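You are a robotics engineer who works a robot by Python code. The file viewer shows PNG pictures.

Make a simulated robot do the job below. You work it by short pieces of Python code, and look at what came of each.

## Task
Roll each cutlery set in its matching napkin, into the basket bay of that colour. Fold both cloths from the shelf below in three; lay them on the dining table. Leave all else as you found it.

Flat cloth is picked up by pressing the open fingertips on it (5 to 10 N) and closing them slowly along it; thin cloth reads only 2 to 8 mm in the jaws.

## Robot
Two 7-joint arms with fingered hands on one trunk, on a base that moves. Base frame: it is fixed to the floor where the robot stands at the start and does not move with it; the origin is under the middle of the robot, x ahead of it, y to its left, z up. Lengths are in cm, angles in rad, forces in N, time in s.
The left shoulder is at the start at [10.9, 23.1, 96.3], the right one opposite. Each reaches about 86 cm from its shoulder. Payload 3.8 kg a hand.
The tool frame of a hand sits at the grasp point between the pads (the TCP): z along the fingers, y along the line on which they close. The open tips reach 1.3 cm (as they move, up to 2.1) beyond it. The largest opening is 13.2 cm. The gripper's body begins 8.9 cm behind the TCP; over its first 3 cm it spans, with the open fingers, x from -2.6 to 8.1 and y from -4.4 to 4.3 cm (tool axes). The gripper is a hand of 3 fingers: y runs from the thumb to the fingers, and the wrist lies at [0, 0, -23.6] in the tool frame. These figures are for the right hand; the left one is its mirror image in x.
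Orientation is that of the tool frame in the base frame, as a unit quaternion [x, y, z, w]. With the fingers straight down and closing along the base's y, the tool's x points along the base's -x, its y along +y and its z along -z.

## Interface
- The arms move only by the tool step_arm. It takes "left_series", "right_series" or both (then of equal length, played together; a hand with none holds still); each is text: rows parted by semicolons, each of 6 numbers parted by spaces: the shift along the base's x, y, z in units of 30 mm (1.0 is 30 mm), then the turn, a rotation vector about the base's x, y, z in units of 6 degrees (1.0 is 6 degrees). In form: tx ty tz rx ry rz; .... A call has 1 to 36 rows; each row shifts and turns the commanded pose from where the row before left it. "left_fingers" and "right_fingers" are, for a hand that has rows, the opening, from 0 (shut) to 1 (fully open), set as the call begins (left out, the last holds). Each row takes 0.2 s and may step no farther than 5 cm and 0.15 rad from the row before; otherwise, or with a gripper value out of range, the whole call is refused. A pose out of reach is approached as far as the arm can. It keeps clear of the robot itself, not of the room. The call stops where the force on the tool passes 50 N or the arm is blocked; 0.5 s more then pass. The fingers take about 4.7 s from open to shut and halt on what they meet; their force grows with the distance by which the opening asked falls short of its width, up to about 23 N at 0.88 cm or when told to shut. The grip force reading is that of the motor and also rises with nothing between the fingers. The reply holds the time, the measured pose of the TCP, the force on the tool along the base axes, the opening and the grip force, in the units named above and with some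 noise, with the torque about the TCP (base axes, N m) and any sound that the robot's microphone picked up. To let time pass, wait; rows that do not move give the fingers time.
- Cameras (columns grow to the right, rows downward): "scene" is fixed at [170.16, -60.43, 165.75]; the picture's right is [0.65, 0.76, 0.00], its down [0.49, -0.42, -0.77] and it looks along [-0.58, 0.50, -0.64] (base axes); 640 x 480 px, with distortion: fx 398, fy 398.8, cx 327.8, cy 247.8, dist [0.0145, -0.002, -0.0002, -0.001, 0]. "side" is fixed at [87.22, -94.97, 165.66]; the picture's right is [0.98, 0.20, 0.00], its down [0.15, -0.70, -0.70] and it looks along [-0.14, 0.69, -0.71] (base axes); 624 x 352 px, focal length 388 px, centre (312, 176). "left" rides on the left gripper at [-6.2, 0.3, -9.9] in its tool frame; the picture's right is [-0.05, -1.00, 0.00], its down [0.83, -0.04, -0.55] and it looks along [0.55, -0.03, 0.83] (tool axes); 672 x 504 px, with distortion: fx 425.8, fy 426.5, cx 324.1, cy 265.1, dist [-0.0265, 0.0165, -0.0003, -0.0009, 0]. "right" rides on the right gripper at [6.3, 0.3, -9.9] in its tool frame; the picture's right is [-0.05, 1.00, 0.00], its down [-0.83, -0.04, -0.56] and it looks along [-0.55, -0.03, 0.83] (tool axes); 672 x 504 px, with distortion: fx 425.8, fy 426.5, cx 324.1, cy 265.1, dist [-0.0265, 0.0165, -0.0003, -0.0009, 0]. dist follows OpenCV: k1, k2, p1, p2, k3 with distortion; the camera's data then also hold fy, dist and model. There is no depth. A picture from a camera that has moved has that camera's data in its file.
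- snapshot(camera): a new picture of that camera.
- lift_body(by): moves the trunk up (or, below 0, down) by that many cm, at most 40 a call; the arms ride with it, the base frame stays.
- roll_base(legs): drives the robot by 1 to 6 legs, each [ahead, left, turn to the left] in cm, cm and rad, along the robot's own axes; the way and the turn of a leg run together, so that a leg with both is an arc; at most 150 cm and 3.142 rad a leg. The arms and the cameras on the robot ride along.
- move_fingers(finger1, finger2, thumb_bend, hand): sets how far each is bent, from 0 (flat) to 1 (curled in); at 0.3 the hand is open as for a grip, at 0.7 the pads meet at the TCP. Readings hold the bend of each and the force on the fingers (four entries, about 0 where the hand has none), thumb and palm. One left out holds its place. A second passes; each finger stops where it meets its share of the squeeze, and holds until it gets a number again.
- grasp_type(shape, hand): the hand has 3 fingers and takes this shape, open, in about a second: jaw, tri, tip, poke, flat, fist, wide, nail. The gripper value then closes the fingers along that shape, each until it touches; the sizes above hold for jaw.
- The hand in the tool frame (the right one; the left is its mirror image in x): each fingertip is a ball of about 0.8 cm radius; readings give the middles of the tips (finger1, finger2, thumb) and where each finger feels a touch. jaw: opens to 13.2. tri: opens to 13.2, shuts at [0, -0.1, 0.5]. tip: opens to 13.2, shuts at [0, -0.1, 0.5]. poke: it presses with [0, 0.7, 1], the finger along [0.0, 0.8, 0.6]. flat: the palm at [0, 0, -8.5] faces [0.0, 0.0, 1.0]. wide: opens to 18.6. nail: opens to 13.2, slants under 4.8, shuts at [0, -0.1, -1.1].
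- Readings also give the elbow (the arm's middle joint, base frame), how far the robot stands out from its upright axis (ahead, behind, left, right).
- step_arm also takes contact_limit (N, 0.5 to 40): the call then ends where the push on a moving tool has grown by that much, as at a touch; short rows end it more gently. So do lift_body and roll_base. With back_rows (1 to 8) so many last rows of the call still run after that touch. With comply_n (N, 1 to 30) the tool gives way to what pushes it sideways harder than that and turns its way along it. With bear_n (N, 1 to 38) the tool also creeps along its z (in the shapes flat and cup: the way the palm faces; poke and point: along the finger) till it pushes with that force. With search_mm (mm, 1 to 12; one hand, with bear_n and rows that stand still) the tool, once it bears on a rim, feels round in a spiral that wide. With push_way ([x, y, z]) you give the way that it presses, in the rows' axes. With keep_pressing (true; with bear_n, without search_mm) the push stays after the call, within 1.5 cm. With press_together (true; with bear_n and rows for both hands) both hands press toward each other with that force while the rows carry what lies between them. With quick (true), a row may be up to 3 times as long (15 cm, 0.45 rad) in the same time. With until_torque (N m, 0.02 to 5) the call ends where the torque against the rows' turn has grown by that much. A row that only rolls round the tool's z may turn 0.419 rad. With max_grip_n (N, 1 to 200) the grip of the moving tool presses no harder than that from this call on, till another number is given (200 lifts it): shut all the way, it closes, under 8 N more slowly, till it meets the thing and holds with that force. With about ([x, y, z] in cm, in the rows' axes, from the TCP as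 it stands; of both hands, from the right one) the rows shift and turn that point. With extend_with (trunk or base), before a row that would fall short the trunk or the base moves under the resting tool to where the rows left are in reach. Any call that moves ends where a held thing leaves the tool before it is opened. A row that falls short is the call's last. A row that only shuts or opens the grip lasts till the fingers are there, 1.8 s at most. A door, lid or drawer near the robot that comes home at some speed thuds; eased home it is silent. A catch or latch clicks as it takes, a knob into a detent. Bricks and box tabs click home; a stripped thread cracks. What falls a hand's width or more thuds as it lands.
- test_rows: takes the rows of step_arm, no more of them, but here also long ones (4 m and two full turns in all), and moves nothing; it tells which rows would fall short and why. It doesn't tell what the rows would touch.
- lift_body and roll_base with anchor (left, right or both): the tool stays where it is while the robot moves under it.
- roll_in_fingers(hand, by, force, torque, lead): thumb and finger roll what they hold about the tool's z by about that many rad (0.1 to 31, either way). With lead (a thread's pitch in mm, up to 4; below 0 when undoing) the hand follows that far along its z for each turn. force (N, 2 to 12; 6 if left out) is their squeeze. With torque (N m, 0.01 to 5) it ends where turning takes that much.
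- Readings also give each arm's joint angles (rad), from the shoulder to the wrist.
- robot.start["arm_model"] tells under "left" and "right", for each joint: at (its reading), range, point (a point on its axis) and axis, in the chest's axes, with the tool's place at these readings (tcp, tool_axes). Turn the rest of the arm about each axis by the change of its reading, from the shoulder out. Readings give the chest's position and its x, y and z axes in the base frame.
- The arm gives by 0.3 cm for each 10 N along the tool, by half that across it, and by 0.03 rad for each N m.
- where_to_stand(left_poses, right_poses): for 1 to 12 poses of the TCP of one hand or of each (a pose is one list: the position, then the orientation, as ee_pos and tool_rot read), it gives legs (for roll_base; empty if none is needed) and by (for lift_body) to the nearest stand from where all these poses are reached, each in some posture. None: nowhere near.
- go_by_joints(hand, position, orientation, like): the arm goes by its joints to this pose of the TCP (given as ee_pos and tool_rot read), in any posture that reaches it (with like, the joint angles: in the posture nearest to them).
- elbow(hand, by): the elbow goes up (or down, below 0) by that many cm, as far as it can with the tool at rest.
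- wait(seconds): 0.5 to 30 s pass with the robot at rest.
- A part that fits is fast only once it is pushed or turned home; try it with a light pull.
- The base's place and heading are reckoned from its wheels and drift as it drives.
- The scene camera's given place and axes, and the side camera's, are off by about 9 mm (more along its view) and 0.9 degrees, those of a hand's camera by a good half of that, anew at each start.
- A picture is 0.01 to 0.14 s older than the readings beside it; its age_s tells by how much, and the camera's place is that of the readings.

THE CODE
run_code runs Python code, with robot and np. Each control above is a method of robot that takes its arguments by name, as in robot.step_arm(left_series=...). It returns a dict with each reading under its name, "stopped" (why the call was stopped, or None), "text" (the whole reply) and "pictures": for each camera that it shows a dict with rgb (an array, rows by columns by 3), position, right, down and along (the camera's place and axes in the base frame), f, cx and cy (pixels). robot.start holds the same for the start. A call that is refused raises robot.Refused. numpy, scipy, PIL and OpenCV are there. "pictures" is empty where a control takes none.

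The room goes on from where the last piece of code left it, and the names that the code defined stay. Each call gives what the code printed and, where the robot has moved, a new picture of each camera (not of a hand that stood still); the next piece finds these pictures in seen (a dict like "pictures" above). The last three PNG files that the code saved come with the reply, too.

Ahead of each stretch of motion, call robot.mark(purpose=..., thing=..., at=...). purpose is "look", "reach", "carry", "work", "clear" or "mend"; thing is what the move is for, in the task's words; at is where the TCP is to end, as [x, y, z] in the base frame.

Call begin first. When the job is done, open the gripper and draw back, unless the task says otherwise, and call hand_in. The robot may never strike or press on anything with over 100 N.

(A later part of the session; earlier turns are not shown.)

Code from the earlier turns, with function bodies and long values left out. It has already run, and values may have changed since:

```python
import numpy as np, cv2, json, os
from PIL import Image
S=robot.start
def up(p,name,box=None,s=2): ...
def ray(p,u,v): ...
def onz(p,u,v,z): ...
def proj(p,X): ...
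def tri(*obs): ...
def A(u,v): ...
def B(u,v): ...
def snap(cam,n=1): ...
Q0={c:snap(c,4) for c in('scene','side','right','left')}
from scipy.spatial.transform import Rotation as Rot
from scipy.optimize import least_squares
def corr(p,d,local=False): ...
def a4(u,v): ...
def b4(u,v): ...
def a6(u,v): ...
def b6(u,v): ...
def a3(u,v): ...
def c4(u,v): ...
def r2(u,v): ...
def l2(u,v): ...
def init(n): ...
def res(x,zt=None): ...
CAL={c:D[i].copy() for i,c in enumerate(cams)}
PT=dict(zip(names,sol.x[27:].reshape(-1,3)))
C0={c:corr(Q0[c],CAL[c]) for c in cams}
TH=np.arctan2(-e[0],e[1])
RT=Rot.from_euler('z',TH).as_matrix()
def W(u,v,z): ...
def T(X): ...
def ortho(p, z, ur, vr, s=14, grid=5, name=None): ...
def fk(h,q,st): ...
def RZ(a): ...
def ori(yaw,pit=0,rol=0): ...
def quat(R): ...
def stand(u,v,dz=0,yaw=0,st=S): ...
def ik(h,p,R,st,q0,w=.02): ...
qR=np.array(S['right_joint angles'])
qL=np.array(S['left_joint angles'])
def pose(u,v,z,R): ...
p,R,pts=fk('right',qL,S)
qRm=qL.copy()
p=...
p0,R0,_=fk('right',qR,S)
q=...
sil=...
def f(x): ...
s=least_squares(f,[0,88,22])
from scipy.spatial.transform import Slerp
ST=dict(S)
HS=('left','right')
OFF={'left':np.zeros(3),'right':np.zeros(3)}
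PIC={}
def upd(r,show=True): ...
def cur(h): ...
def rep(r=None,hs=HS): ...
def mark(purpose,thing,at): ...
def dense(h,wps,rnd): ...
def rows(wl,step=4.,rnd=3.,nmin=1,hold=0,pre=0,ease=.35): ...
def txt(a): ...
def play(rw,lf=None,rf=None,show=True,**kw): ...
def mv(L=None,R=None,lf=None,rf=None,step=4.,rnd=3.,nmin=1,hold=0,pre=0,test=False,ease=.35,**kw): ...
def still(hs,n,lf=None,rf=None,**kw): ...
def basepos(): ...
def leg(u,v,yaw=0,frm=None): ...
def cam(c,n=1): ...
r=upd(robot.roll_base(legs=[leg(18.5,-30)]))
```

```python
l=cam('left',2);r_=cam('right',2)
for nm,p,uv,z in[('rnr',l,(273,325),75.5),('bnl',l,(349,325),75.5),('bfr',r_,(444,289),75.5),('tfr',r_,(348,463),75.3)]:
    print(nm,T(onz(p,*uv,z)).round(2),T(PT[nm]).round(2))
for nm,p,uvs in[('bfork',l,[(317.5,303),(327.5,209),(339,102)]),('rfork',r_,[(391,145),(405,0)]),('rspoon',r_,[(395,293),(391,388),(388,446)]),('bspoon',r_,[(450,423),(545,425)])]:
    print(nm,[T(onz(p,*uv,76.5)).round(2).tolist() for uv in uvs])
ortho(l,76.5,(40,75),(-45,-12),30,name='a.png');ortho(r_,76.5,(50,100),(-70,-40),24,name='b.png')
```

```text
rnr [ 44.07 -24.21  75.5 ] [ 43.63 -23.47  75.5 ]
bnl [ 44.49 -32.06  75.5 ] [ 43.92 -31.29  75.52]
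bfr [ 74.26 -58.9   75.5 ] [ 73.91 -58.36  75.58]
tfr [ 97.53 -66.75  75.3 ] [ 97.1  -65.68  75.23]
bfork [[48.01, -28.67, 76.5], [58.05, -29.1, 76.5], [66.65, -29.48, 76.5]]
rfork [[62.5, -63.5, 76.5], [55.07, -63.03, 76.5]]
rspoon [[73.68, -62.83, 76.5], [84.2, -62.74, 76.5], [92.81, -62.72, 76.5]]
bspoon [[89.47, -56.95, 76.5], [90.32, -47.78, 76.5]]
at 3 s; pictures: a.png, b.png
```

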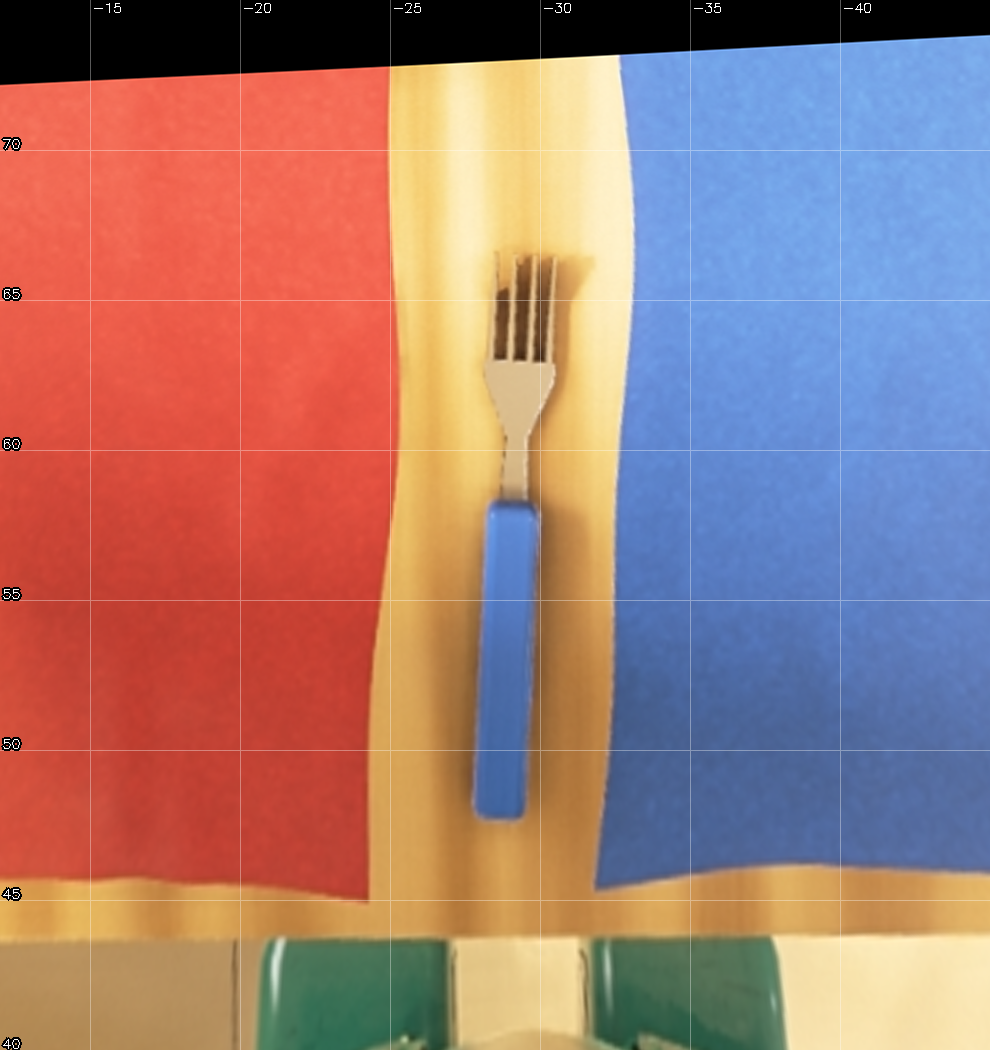

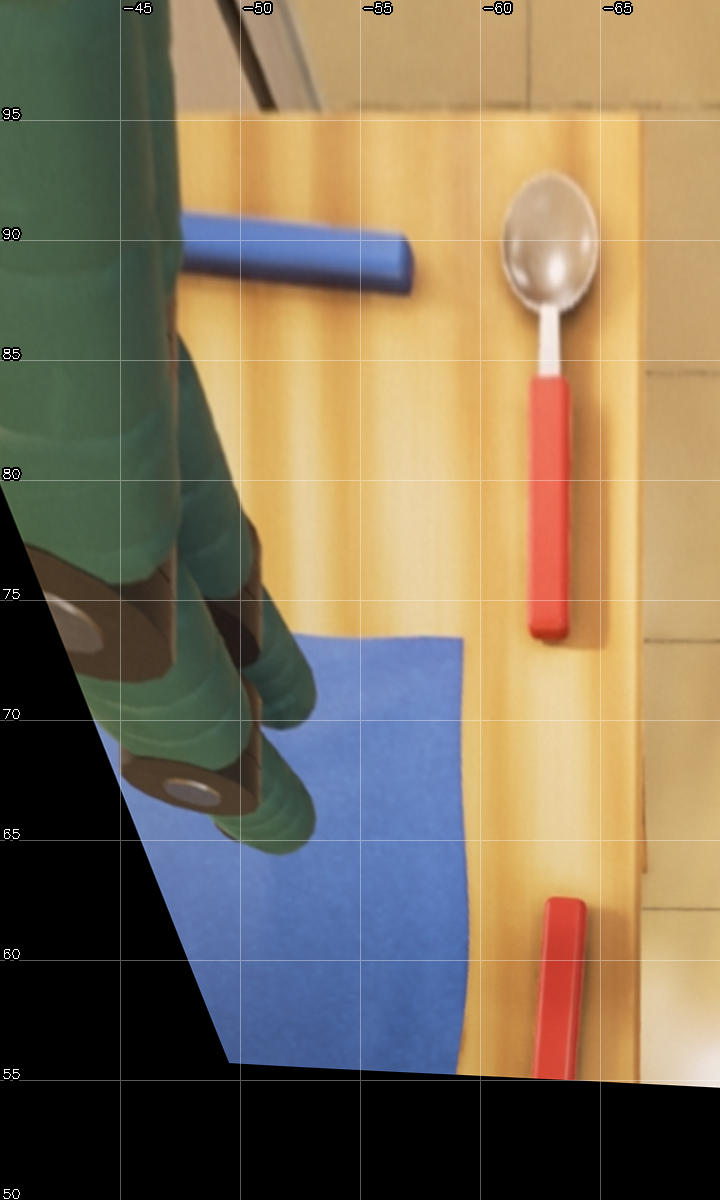

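```python
for h in HS:OFF[h]=np.array([.45,-.7,0])
mark('reach','blue fork',(55,-28.3,80))
r=upd(robot.grasp_type(shape='nail',hand='left'),False);print(r['left_fingertips'],r['left_bend'],r['left_finger_gap'])
r=mv(L=[((56,-28.3,86),ori(-92.5)),((55,-28.3,80),ori(-92.5))],lf=.24,nmin=17)
print(r['left_fingertips'],r['left_bend'])
```

```text
[[-1.17, 7.44, 0.53], [1.24, 7.46, 0.48], [-0.08, -7.53, 0.4]] [0.3, 0.3, 0.3] 13.18
t 7.9 stopped: None {}
  l [ 54.95 -28.27  80.03] F [0.  0.1 0. ] gap 3.22 grip 0.1 ff [0.0, 0.0, 0.0, 0.0, 0.0, 0.1] q [ 2.57  0.87 -1.53  2.19 -1.21  1.35  0.2 ]
[[-1.16, 2.36, -1.12], [1.21, 2.28, -1.14], [0.06, -2.45, -1.3]] [0.66, 0.66, 0.49]
at 8 s; pictures: scene, left, side
```

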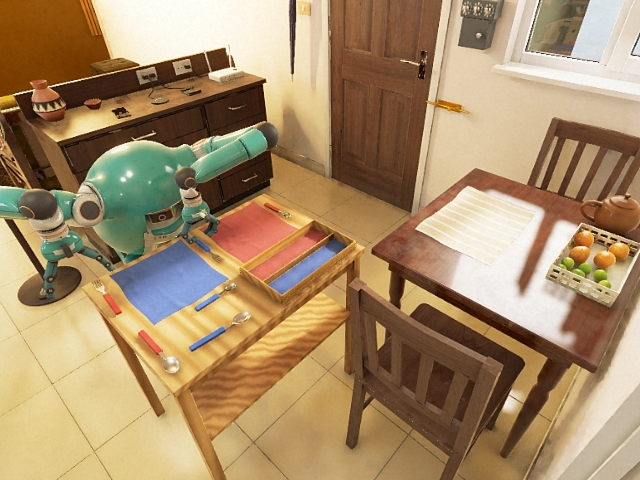

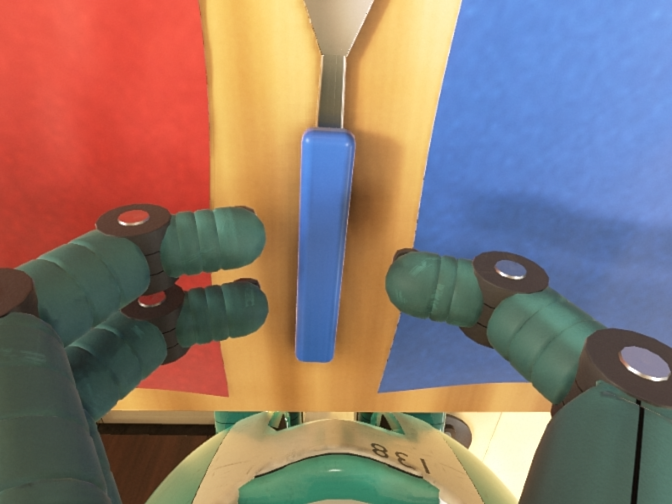

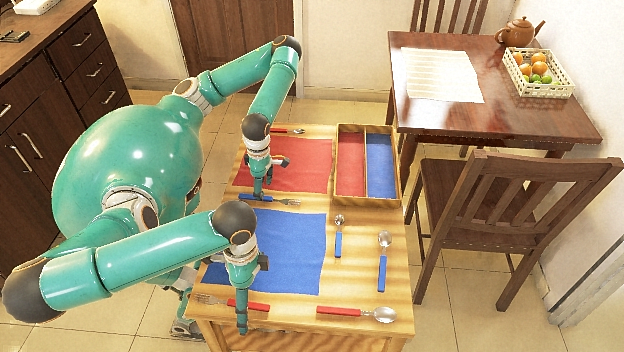

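```python
def tips(h):
    p,R=cur(h);return np.array([RT@p+R@np.array(t) for t in ST[h+'_fingertips']])
def overlay(p,hs,name,s=2,extra=[],box=None):
    im=cv2.resize(p['rgb'],None,fx=s,fy=s,interpolation=cv2.INTER_CUBIC)
    for h in hs:
        for X in tips(h):
            uv=(proj(p,X)[0]+.5)*s;d=(X-p['position'])@p['along']
            if d>0:cv2.circle(im,tuple(uv.astype(int)),int(.8*p['f']/d*s),(255,255,0),1)
    for X in extra:
        uv=(proj(p,W(*X))[0]+.5)*s;cv2.drawMarker(im,tuple(uv.astype(int)),(0,255,0),0,12,1)
    if box:im=im[box[1]*s:box[3]*s,box[0]*s:box[2]*s]
    Image.fromarray(im).save(name)
l0=dict(l);l0['position']=l['position']-RT@OFF['left']
l1=cam('left',2);overlay(l1,['left'],'a.png')
for a,b in[((327.5,206.5),(328.5,128)),((317.5,305),(314.5,361))]:
    X,e=tri((l0,*a),(l1,*b));print(T(X).round(2),e)
print([T(onz(l1,*uv,76.25)).round(2) for uv in[(328.5,130),(314.5,360)]])
```

```text
[ 56.75 -28.48  74.2 ] [0.02, 0.02]
[ 48.56 -27.95  78.  ] [0.02, 0.02]
[array([ 57.24, -28.38,  76.25]), array([ 46.75, -27.89,  76.25])]
at 8 s; pictures: a.png
```

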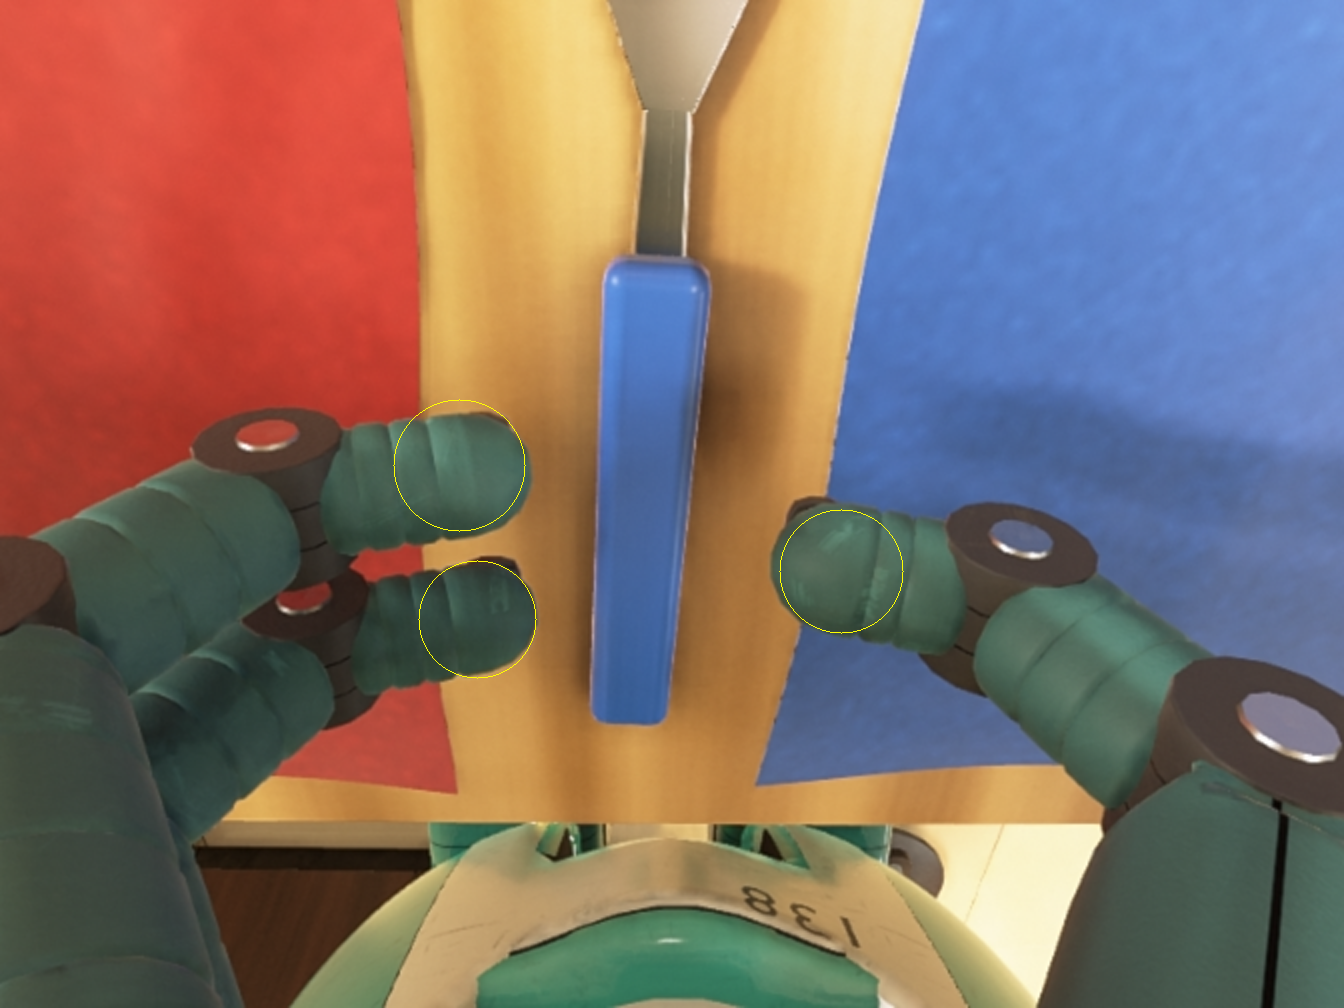

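```python
mark('reach','blue fork',(54.5,-28.3,75))
r=mv(L=[((54.5,-28.27,76.0),ori(-92.6))],step=2,show=False)
r=still(['left'],3,bear_n=3);print(r['text'][:900])
```

```text
t 9.7 stopped: None {}
  l [ 54.51 -28.34  75.73] F [0.  0.  0.1] gap 3.22 grip 0.0 ff [0.1, 0.1, 0.0, 0.1, 0.1, 0.0] q [ 2.49  0.83 -1.58  2.23 -1.33  1.29  0.26]
t: 9.7
left_ee_pos: [57.88, -22.66, 75.73]
left_tool_rot: [-0.035, 0.999, 0.0, 0.0]
left_contact_force: [0.0, 0.0, 0.1]
left_mean force: [-0.09, 0.02, 0.12]
left_torque: [-0.01, 0.0, 0.0]
left_finger_gap: 3.22
left_gripper_force: 0.0
left_shape: nail
left_bend: [0.66, 0.66, 0.49]
left_finger forces: [0.1, 0.1, 0.0, 0.1, 0.1, 0.0]
left_fingertips: [[-1.16, 2.36, -1.12], [1.21, 2.28, -1.14], [0.06, -2.45, -1.3]]
left_joint angles: [2.494, 0.834, -1.581, 2.227, -1.328, 1.288, 0.262]
left_elbow: [60.61, 6.09, 107.0]
right_ee_pos: [67.69, -60.47, 91.69]
right_tool_rot: [-0.052, 0.999, 0.0, 0.0]
right_contact_force: [-0.1, -0.2, 0.3]
right_mean force: [-0.14, -0.14, 0.3]
right_torque: [0.03, -0.02, 0.0]
right_finger_gap: 13.18
right_gripper_force: 0.1
right_shape: jaw
right_bend: [0.3, 0.3, 0.3]
right_finger forces: [0.0, 0.0, 0.0, 0.0, 0.0, 0.1]
right_fingertips: [[1.18, 7.33, 0.53], [-1.21,
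at 10 s; pictures: scene, left, side
```

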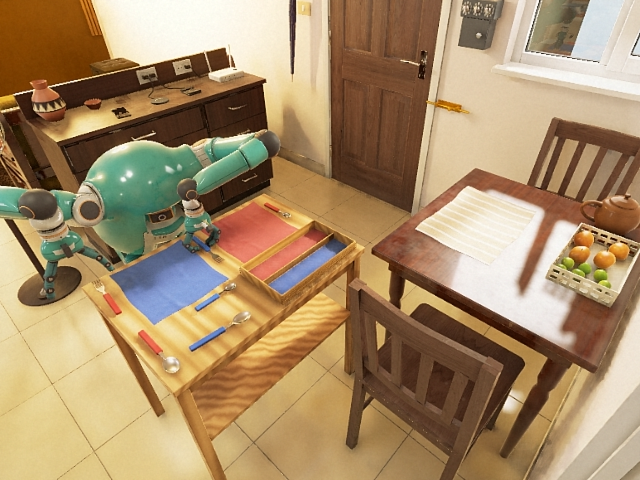

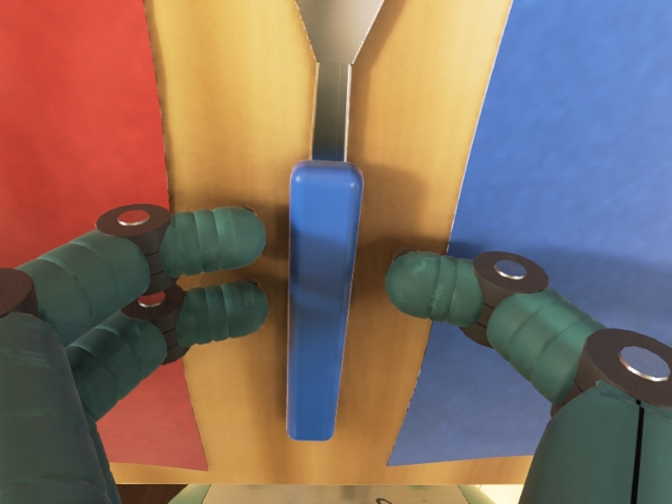

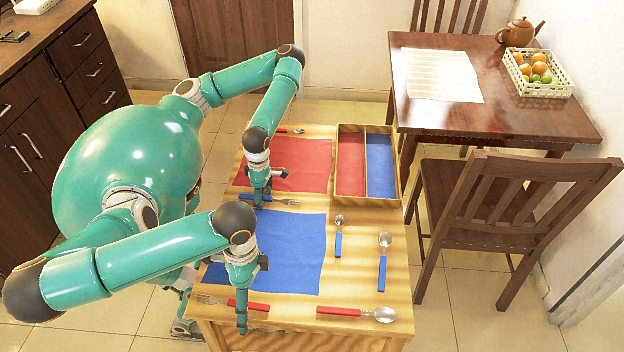

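```python
r=play({'left':np.array([[0,0,-.1,0,0,0]]*6)},contact_limit=2.5)
```

```text
t 10.8 stopped: stopped in row 3 (left hand): the force on the tool changed by as much as was asked; the commanded pose now lies on the row's line, as far along as the tool got {}
  l [ 54.51 -28.35  75.36] F [0.  0.2 1.2] gap 3.23 grip 0.0 ff [0.5, 0.5, 0.0, 0.0, 0.1, 0.0] q [ 2.49  0.83 -1.58  2.23 -1.34  1.29  0.27]
at 11 s; pictures: scene, left, side
```

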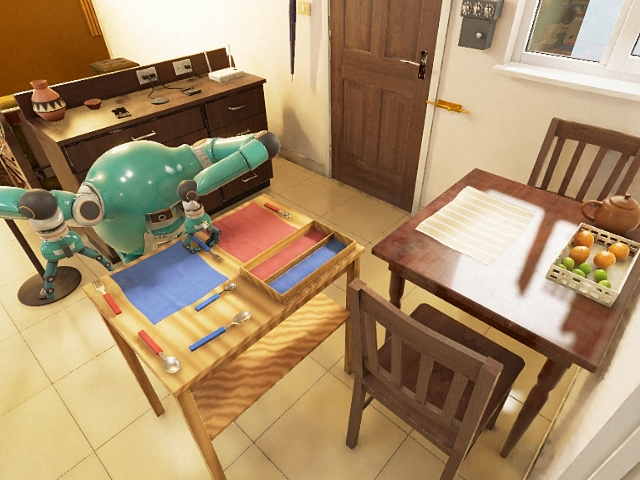

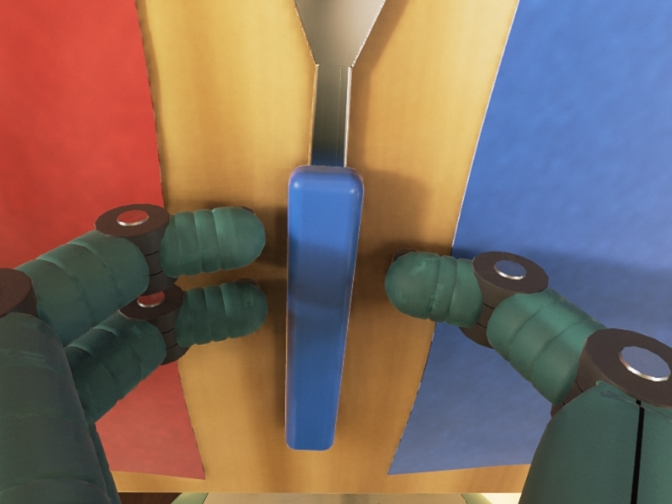

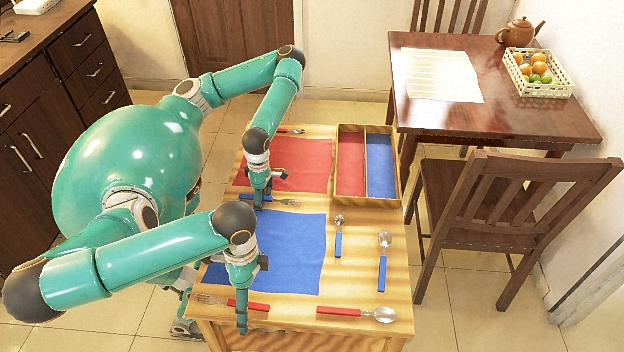

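```python
r=still(['left'],8,lf=0,bear_n=3,max_grip_n=7);print(r['left_fingertips'])
mark('carry','blue fork',(65,-45,77))
p,R=cur('left');r=mv(L=[p+[0,0,4]],step=1.1);print(r['left_fingertips'],r['left_torque'])
```

```text
t 13.7 stopped: None {}
  l [ 54.46 -28.25  75.28] F [0.1 0.9 3.3] gap 1.44 grip 6.8 ff [4.1, 4.0, 0.0, 0.0, 6.8, 0.1] q [ 2.48  0.83 -1.58  2.23 -1.34  1.29  0.27]
[[-1.25, 1.42, -1.12], [1.19, 1.42, -1.14], [-0.02, -1.7, -1.28]]
t 15.0 stopped: None {}
  l [ 54.48 -28.29  79.2 ] F [ 0.   0.  -0.4] gap 1.39 grip 7.2 ff [2.7, 2.7, 0.0, 0.0, 5.6, 0.0] q [ 2.54  0.86 -1.52  2.21 -1.24  1.35  0.23]
[[-1.21, 1.34, -1.13], [1.19, 1.42, -1.14], [-0.02, -1.7, -1.28]] [0.0, 0.01, -0.01]
at 15 s; pictures: scene, left, side
```

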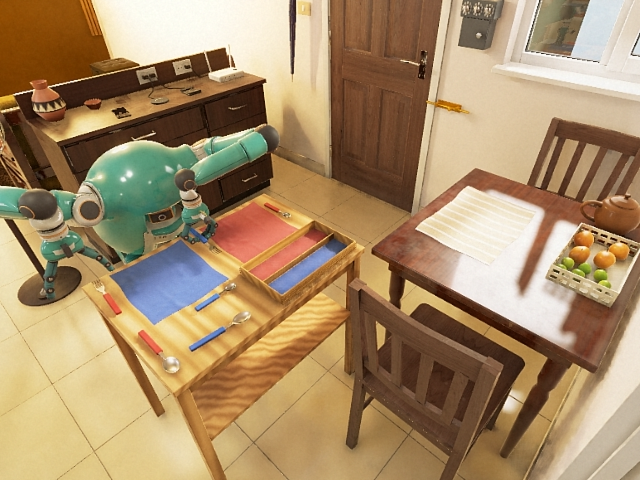

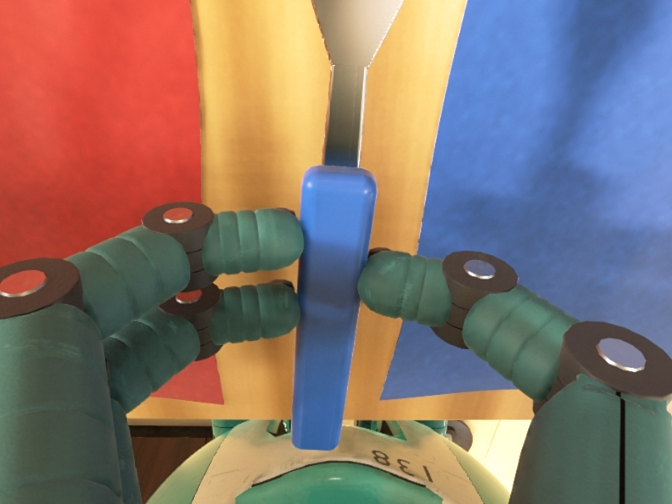

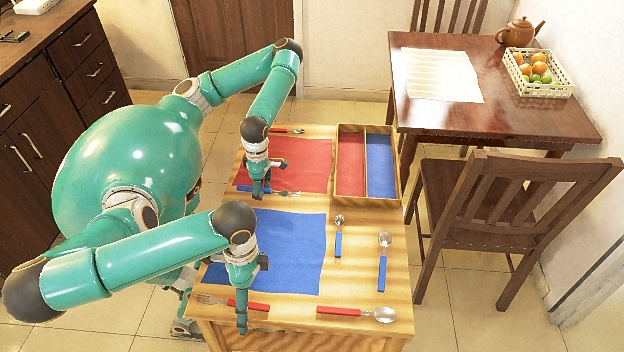

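```python
mark('carry','blue fork',(64.8,-47.5,75.7))
r=mv(L=[((60,-38,81),ori(-45)),((64.75,-47.5,79),ori(0)),((64.75,-47.5,76.3),ori(0))],step=3.5,show=False)
r=play({'left':np.array([[0,0,-.08,0,0,0]]*5)},contact_limit=1.5)
```

```text
t 21.3 stopped: stopped in row 5 (left hand): the force on the tool changed by as much as was asked; the commanded pose now lies on the row's line, as far along as the tool got {}
  l [ 64.75 -47.47  75.32] F [0.  0.3 0.6] gap 1.39 grip 7.3 ff [3.0, 2.9, 0.0, 0.1, 5.9, 0.0] q [ 2.6   0.24 -1.74  1.26 -1.07  1.28  1.44]
at 21 s; pictures: scene, left, side
```

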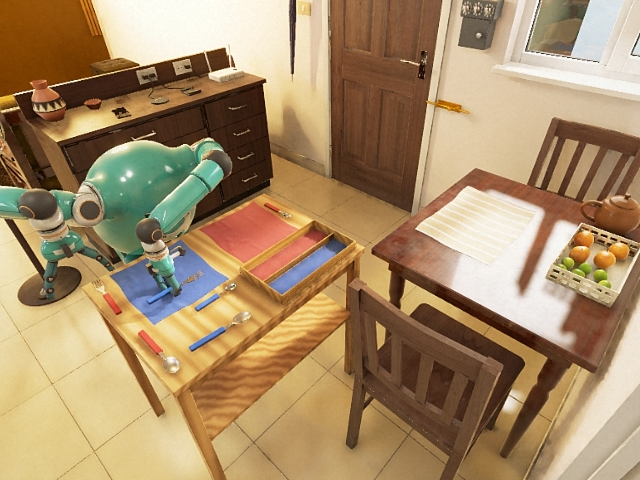

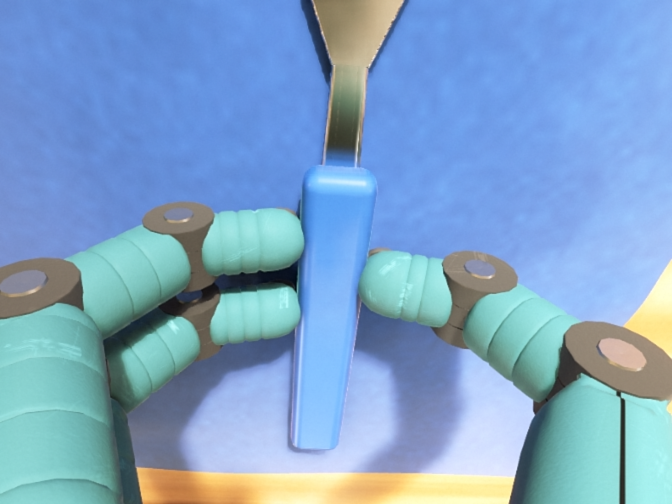

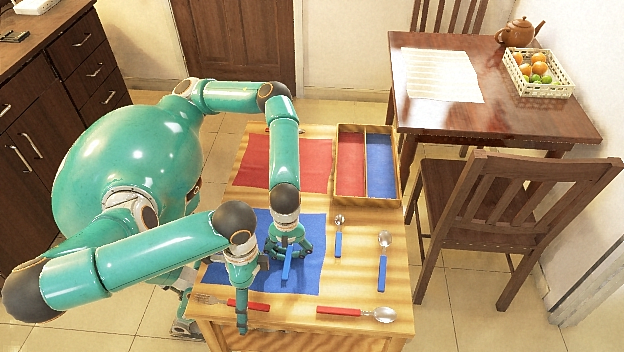

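```python
mark('clear','blue fork',(64.8,-47.5,81))
play({'left':np.array([[0,0,.05,0,0,0],[0,0,0,0,0,0],[0,0,0,0,0,0],[0,0,.05,0,0,0],[0,0,.3,0,0,0],[0,0,.6,0,0,0]])},lf=.24)
lf_pic=corr(PIC['left'],CAL['left']);lf_pic['position']=lf_pic['position']-RT@OFF['left']
mark('reach','red teaspoon',(55.5,4.3,81))
r=mv(L=[((63,-42,84),ori(-8)),((56,0,85),ori(-85)),((55.5,4.3,81),ori(-90))],step=4.6)
ortho(cam('side',2),76.2,(50,85),(-65,-28),26,name='a.png')
```

```text
t 22.9 stopped: None {}
  l [ 64.77 -47.45  78.28] F [-0.2  0.  -0.2] gap 3.15 grip 0.0 ff [0.0, 0.0, 0.1, 0.1, 0.0, 0.0] q [ 2.64  0.26 -1.72  1.24 -1.04  1.33  1.42]
Traceback (most recent call last):
  File "code19", line 4, in <module>
    lf_pic=corr(PIC['left'],CAL['left']);lf_pic['position']=lf_pic['position']-RT@OFF['left']
                ~~~^^^^^^^^
KeyError: 'left'
at 23 s; pictures: scene, left, side
```

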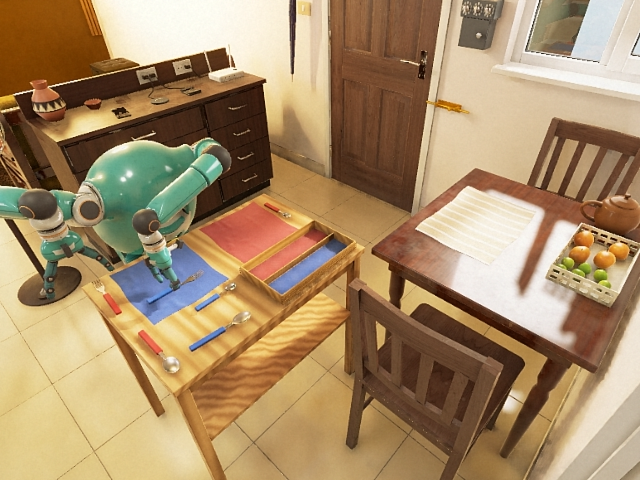

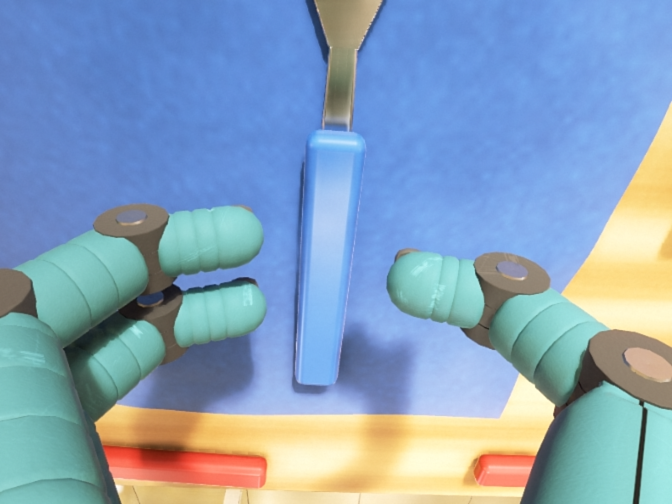

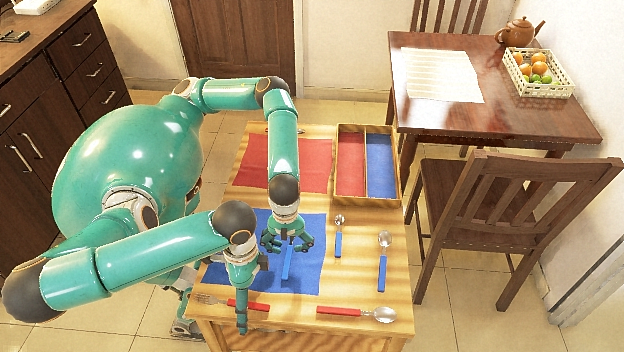

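```python
mark('reach','red teaspoon',(55.5,4.3,81))
r=mv(L=[((63,-42,84),ori(-8)),((56,0,85),ori(-85)),((55.5,4.3,81),ori(-90))],step=4.6)
q,e=ik('right',W(88,-48,87)+RT@OFF['right'],ori(-5),ST,qRm);print(q.round(2),e)
q2,e=ik('right',W(90.1,-48.5,75.3)+RT@OFF['right'],ori(-5),ST,q);print(q2.round(2),e)
# joint-space path check
qa=np.array(ST['right_joint angles'])
for f in np.linspace(0,1,9):
    p,R,pts=fk('right',qa+(q-qa)*f,ST);print(T(p).round(1),T(R[:,2]).round(2),T(pts[3]).round(0))
ortho(cam('side',2),76.2,(50,85),(-65,-28),26,name='a.png');
```

```text
t 26.8 stopped: None {}
  l [55.39  4.26 81.03] F [-0.  -0.1 -0.1] gap 3.15 grip 0.1 ff [0.0, 0.0, 0.0, 0.1, 0.0, 0.1] q [ 2.41  2.04 -1.54  2.39 -1.24  1.59 -0.7 ]
[ 2.49  0.81 -1.72  0.77 -1.16  1.67  0.55] 2.1340481294392018e-05
[ 2.31  0.77 -1.74  0.75 -1.19  1.48  0.52] 3.3137571431947397e-06
[ 60.5 -67.7  91.7] [ 0.  0. -1.] [ 33. -80. 112.]
[ 63.9 -70.   90. ] [ 0.04  0.19 -0.98] [ 35. -83. 107.]
[ 67.6 -70.3  87.1] [ 0.04  0.35 -0.94] [ 38. -84. 102.]
[ 71.7 -68.5  83.9] [ 0.    0.44 -0.9 ] [ 43. -83.  99.]
[ 75.8 -64.9  81.2] [-0.06  0.48 -0.88] [ 48. -81.  97.]
[ 79.4 -60.2  79.7] [-0.12  0.45 -0.89] [ 53. -77.  97.]
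[ 82.7 -55.6  79.8] [-0.14  0.35 -0.93] [ 57. -72.  99.]
[ 85.7 -51.7  82. ] [-0.11  0.19 -0.97] [ 60. -66. 102.]
[ 88.4 -48.7  87. ] [-0.  0. -1.] [ 61. -59. 106.]
at 27 s; pictures: scene, left, side, a.png
```

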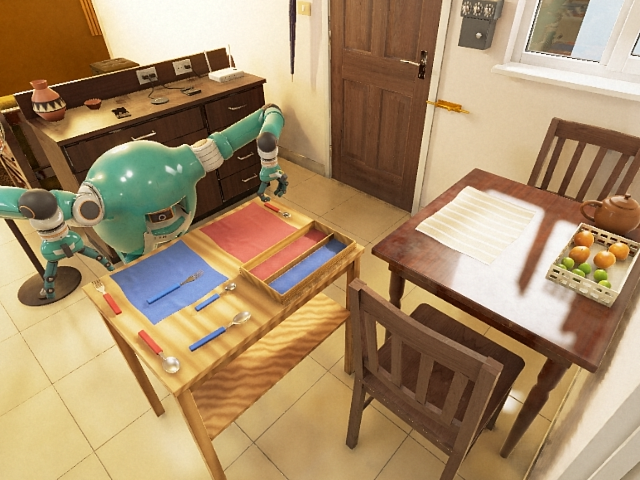

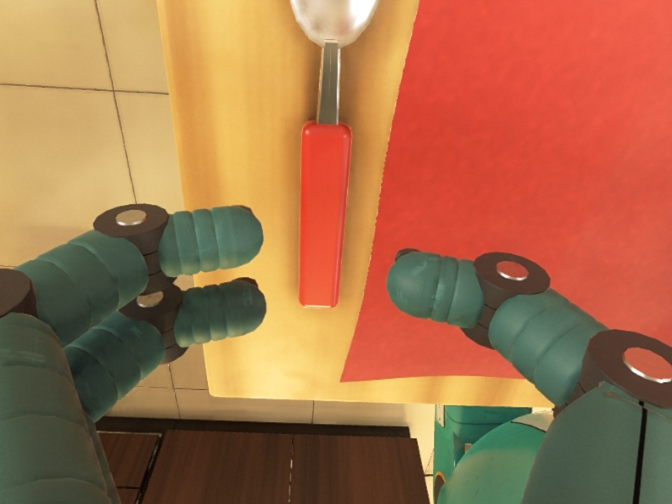

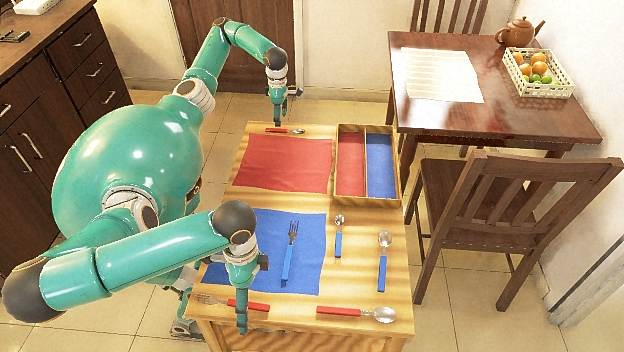

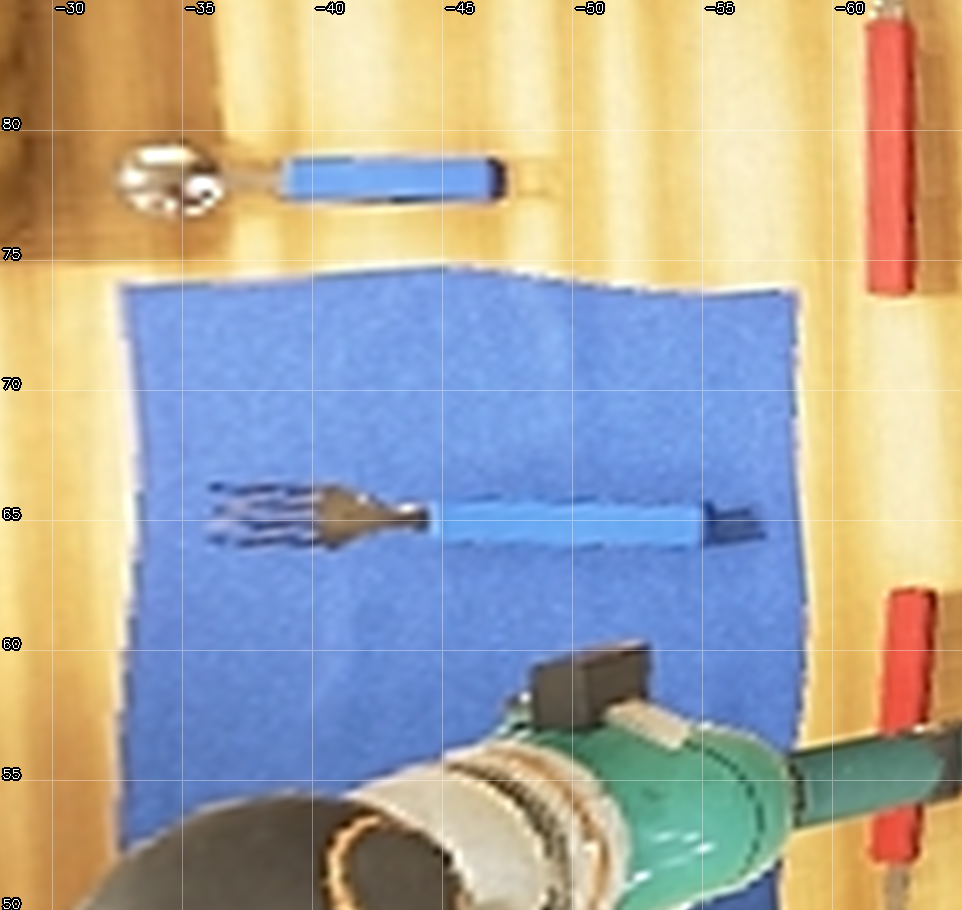

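```python
def bp(h,p): return [float(x) for x in (RT@(np.array(p,float)+OFF[h])).round(2)]
mark('reach','blue spoon',(90.1,-48.5,80.5))
upd(robot.grasp_type(shape='nail',hand='right'),False)
q,e=ik('right',np.array(bp('right',(84,-51,94))),ori(-10),ST,qRm);print(q.round(2),e)
r=upd(robot.go_by_joints(hand='right',position=bp('right',(84,-51,94)),orientation=quat(ori(-10)),like=[float(x) for x in q]))
if not r['stopped']:
    r=mv(R=[((89,-48.8,86),ori(-5)),((90.1,-48.5,80.5),ori(-5))],rf=.24,nmin=17)
    r1=cam('right',2);overlay(r1,['right'],'a.png')
```

```text
[ 2.63  0.97 -1.72  0.94 -1.13  1.77  0.68] 1.767018989170481e-05
t 31.4 stopped: None {}
  l [55.39  4.23 81.05] F [-0.2  0.1  0. ] gap 3.15 grip 0.1 ff [0.0, 0.0, 0.0, 0.0, 0.1, 0.0] q [ 2.42  2.04 -1.56  2.39 -1.24  1.59 -0.69]
  r [ 84.02 -51.02  94.03] F [ 0.1 -0.1  0. ] gap 13.18 grip 0.1 ff [0.0, 0.0, 0.1, 0.0, 0.0, 0.0] q [ 2.61  0.97 -1.68  0.95 -1.16  1.78  0.69]
t 35.3 stopped: None {}
  r [ 90.11 -48.47  80.5 ] F [ 0.2 -0.2  0.2] gap 3.23 grip 0.0 ff [0.1, 0.0, 0.0, 0.0, 0.0, 0.0] q [ 2.36  0.75 -1.68  0.67 -1.22  1.6   0.49]
at 35 s; pictures: scene, right, side, a.png
```

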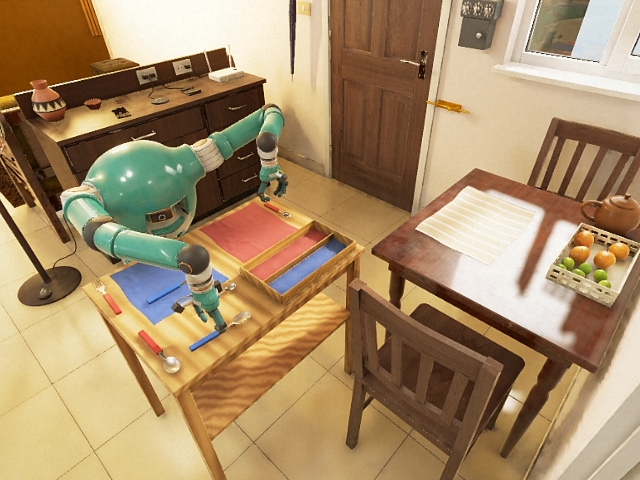

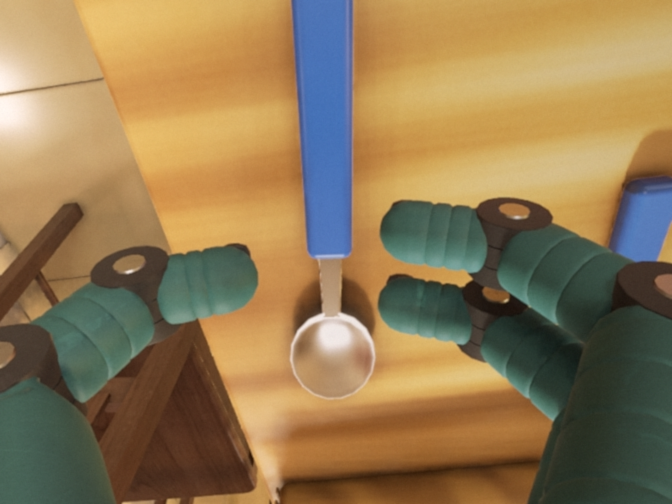

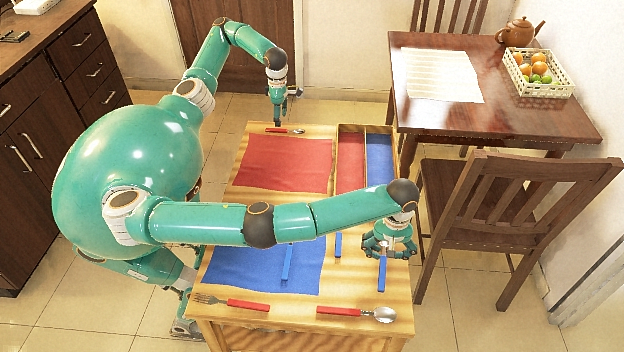

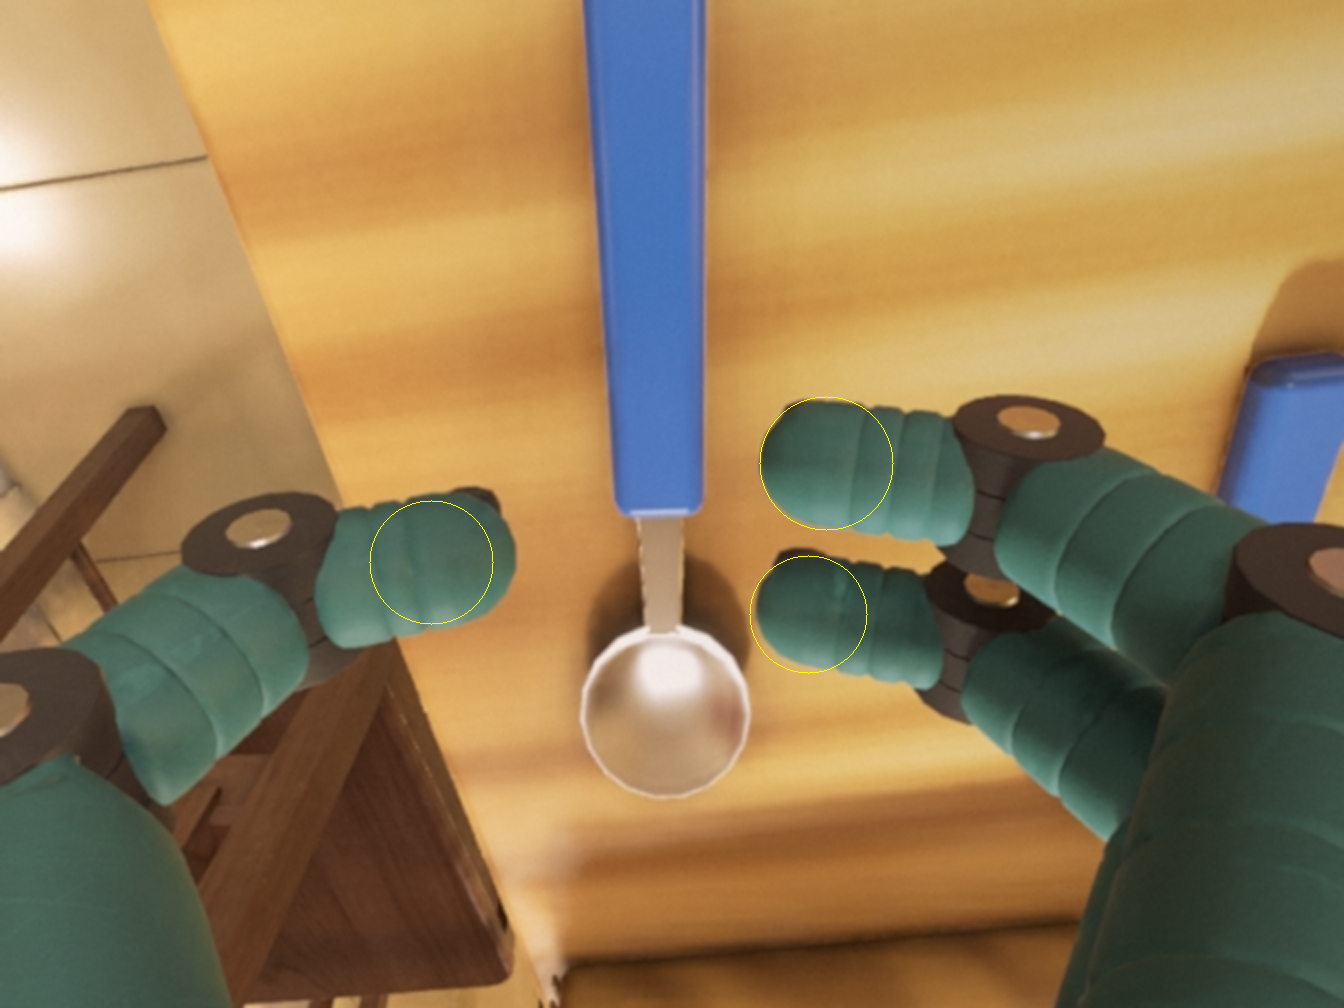

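```python
def handle(p,a,b,z=76.2):
    A_=T(onz(p,*a,z));B_=T(onz(p,*b,z));d=A_-B_;d/=np.linalg.norm(d)
    print('neck end',A_.round(2),'other',B_.round(2),'head dir',np.degrees(np.arctan2(d[1],d[0])).round(1));return A_,d
def pick(h,g,R,thing,lift=4):
    k='lf' if h=='left' else 'rf';K='L' if h=='left' else 'R'
    mark('reach',thing,(g[0],g[1],75.3))
    mv(**{K:[((g[0],g[1],77.5),R),((g[0],g[1],76.0),R)]},step=2.2,rnd=.5,show=False)
    r=play({h:np.array([[0,0,-.1,0,0,0]]*6)},contact_limit=2.5,show=False)
    r=still([h],7,**{k:0},bear_n=3,max_grip_n=7);zp=cur(h)[0][2]
    mark('carry',thing,(g[0],g[1],75.3+lift))
    p,R=cur(h);r=mv(**{K:[p+[0,0,lift]]},step=1.2);print(r[h+'_fingertips']);return zp
A_,d=handle(r1,(329.5-4,256),(323-4,5))
g=A_-d*2.7;yaw=np.degrees(np.arctan2(d[1],d[0]))-90;print(g,yaw)
zp=pick('right',g,ori(yaw),'blue spoon')
```

```text
neck end [ 90.25 -45.62  76.2 ] other [ 89.28 -54.13  76.2 ] head dir 83.5
[ 89.94674895 -48.3049821   76.2       ] -6.496083011932782
t 37.6 stopped: stopped in row 3 (right hand): the force on the tool changed by as much as was asked; the commanded pose now lies on the row's line, as far along as the tool got {}
  r [ 89.94 -48.34  75.52] F [ 0.2 -0.4  0.8] gap 3.17 grip 0.1 ff [0.0, 0.0, 0.1, 0.0, 0.6, 0.0] q [ 2.29  0.77 -1.68  0.75 -1.24  1.5   0.55]
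t 40.1 stopped: None {}
  r [ 89.86 -48.31  75.44] F [-0.1  0.2  2.9] gap 1.38 grip 6.9 ff [3.9, 3.5, 0.0, 0.0, 6.5, 0.0] q [ 2.29  0.77 -1.68  0.76 -1.24  1.5   0.56]
t 41.4 stopped: None {}
  r [ 89.91 -48.33  79.27] F [-0.1  0.  -0.3] gap 1.33 grip 7.0 ff [2.7, 2.8, 0.1, 0.0, 5.5, 0.1] q [ 2.34  0.76 -1.67  0.71 -1.23  1.58  0.53]
[[1.21, 1.3, -1.12], [-1.18, 1.3, -1.05], [-0.01, -1.73, -1.23]]
at 41 s; pictures: scene, right, side
```

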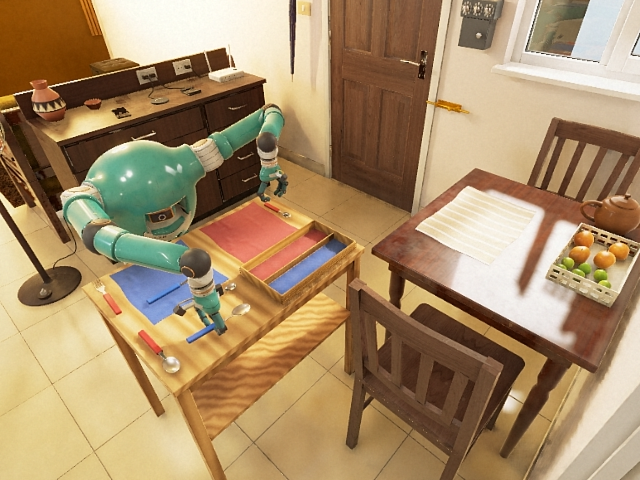

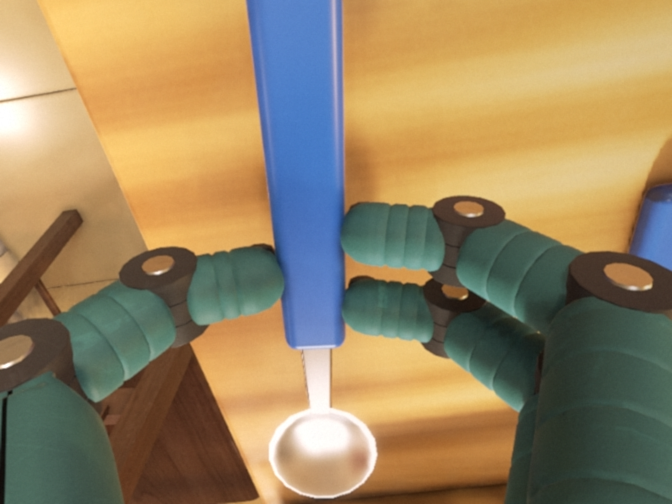

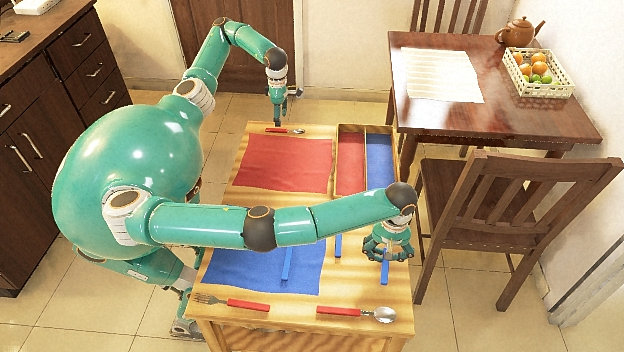

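```python
mark('carry','blue spoon',(63,-47.5,76.4))
r=mv(R=[((80,-48,81),ori(-4)),((66,-47.5,80),ori(0)),((63,-47.5,77.6),ori(0))],step=4)
r1=cam('right',2);ortho(r1,76.3,(56,72),(-58,-32),44,grid=2,name='a.png');
```

```text
t 43.8 stopped: None {}
  r [ 62.93 -47.47  77.65] F [ 0.4  0.1 -0.3] gap 1.31 grip 7.4 ff [2.7, 2.8, 0.0, 0.1, 5.5, 0.1] q [ 2.46  1.39 -1.68  2.2  -1.31  1.38  1.27]
at 44 s; pictures: scene, right, side, a.png
```

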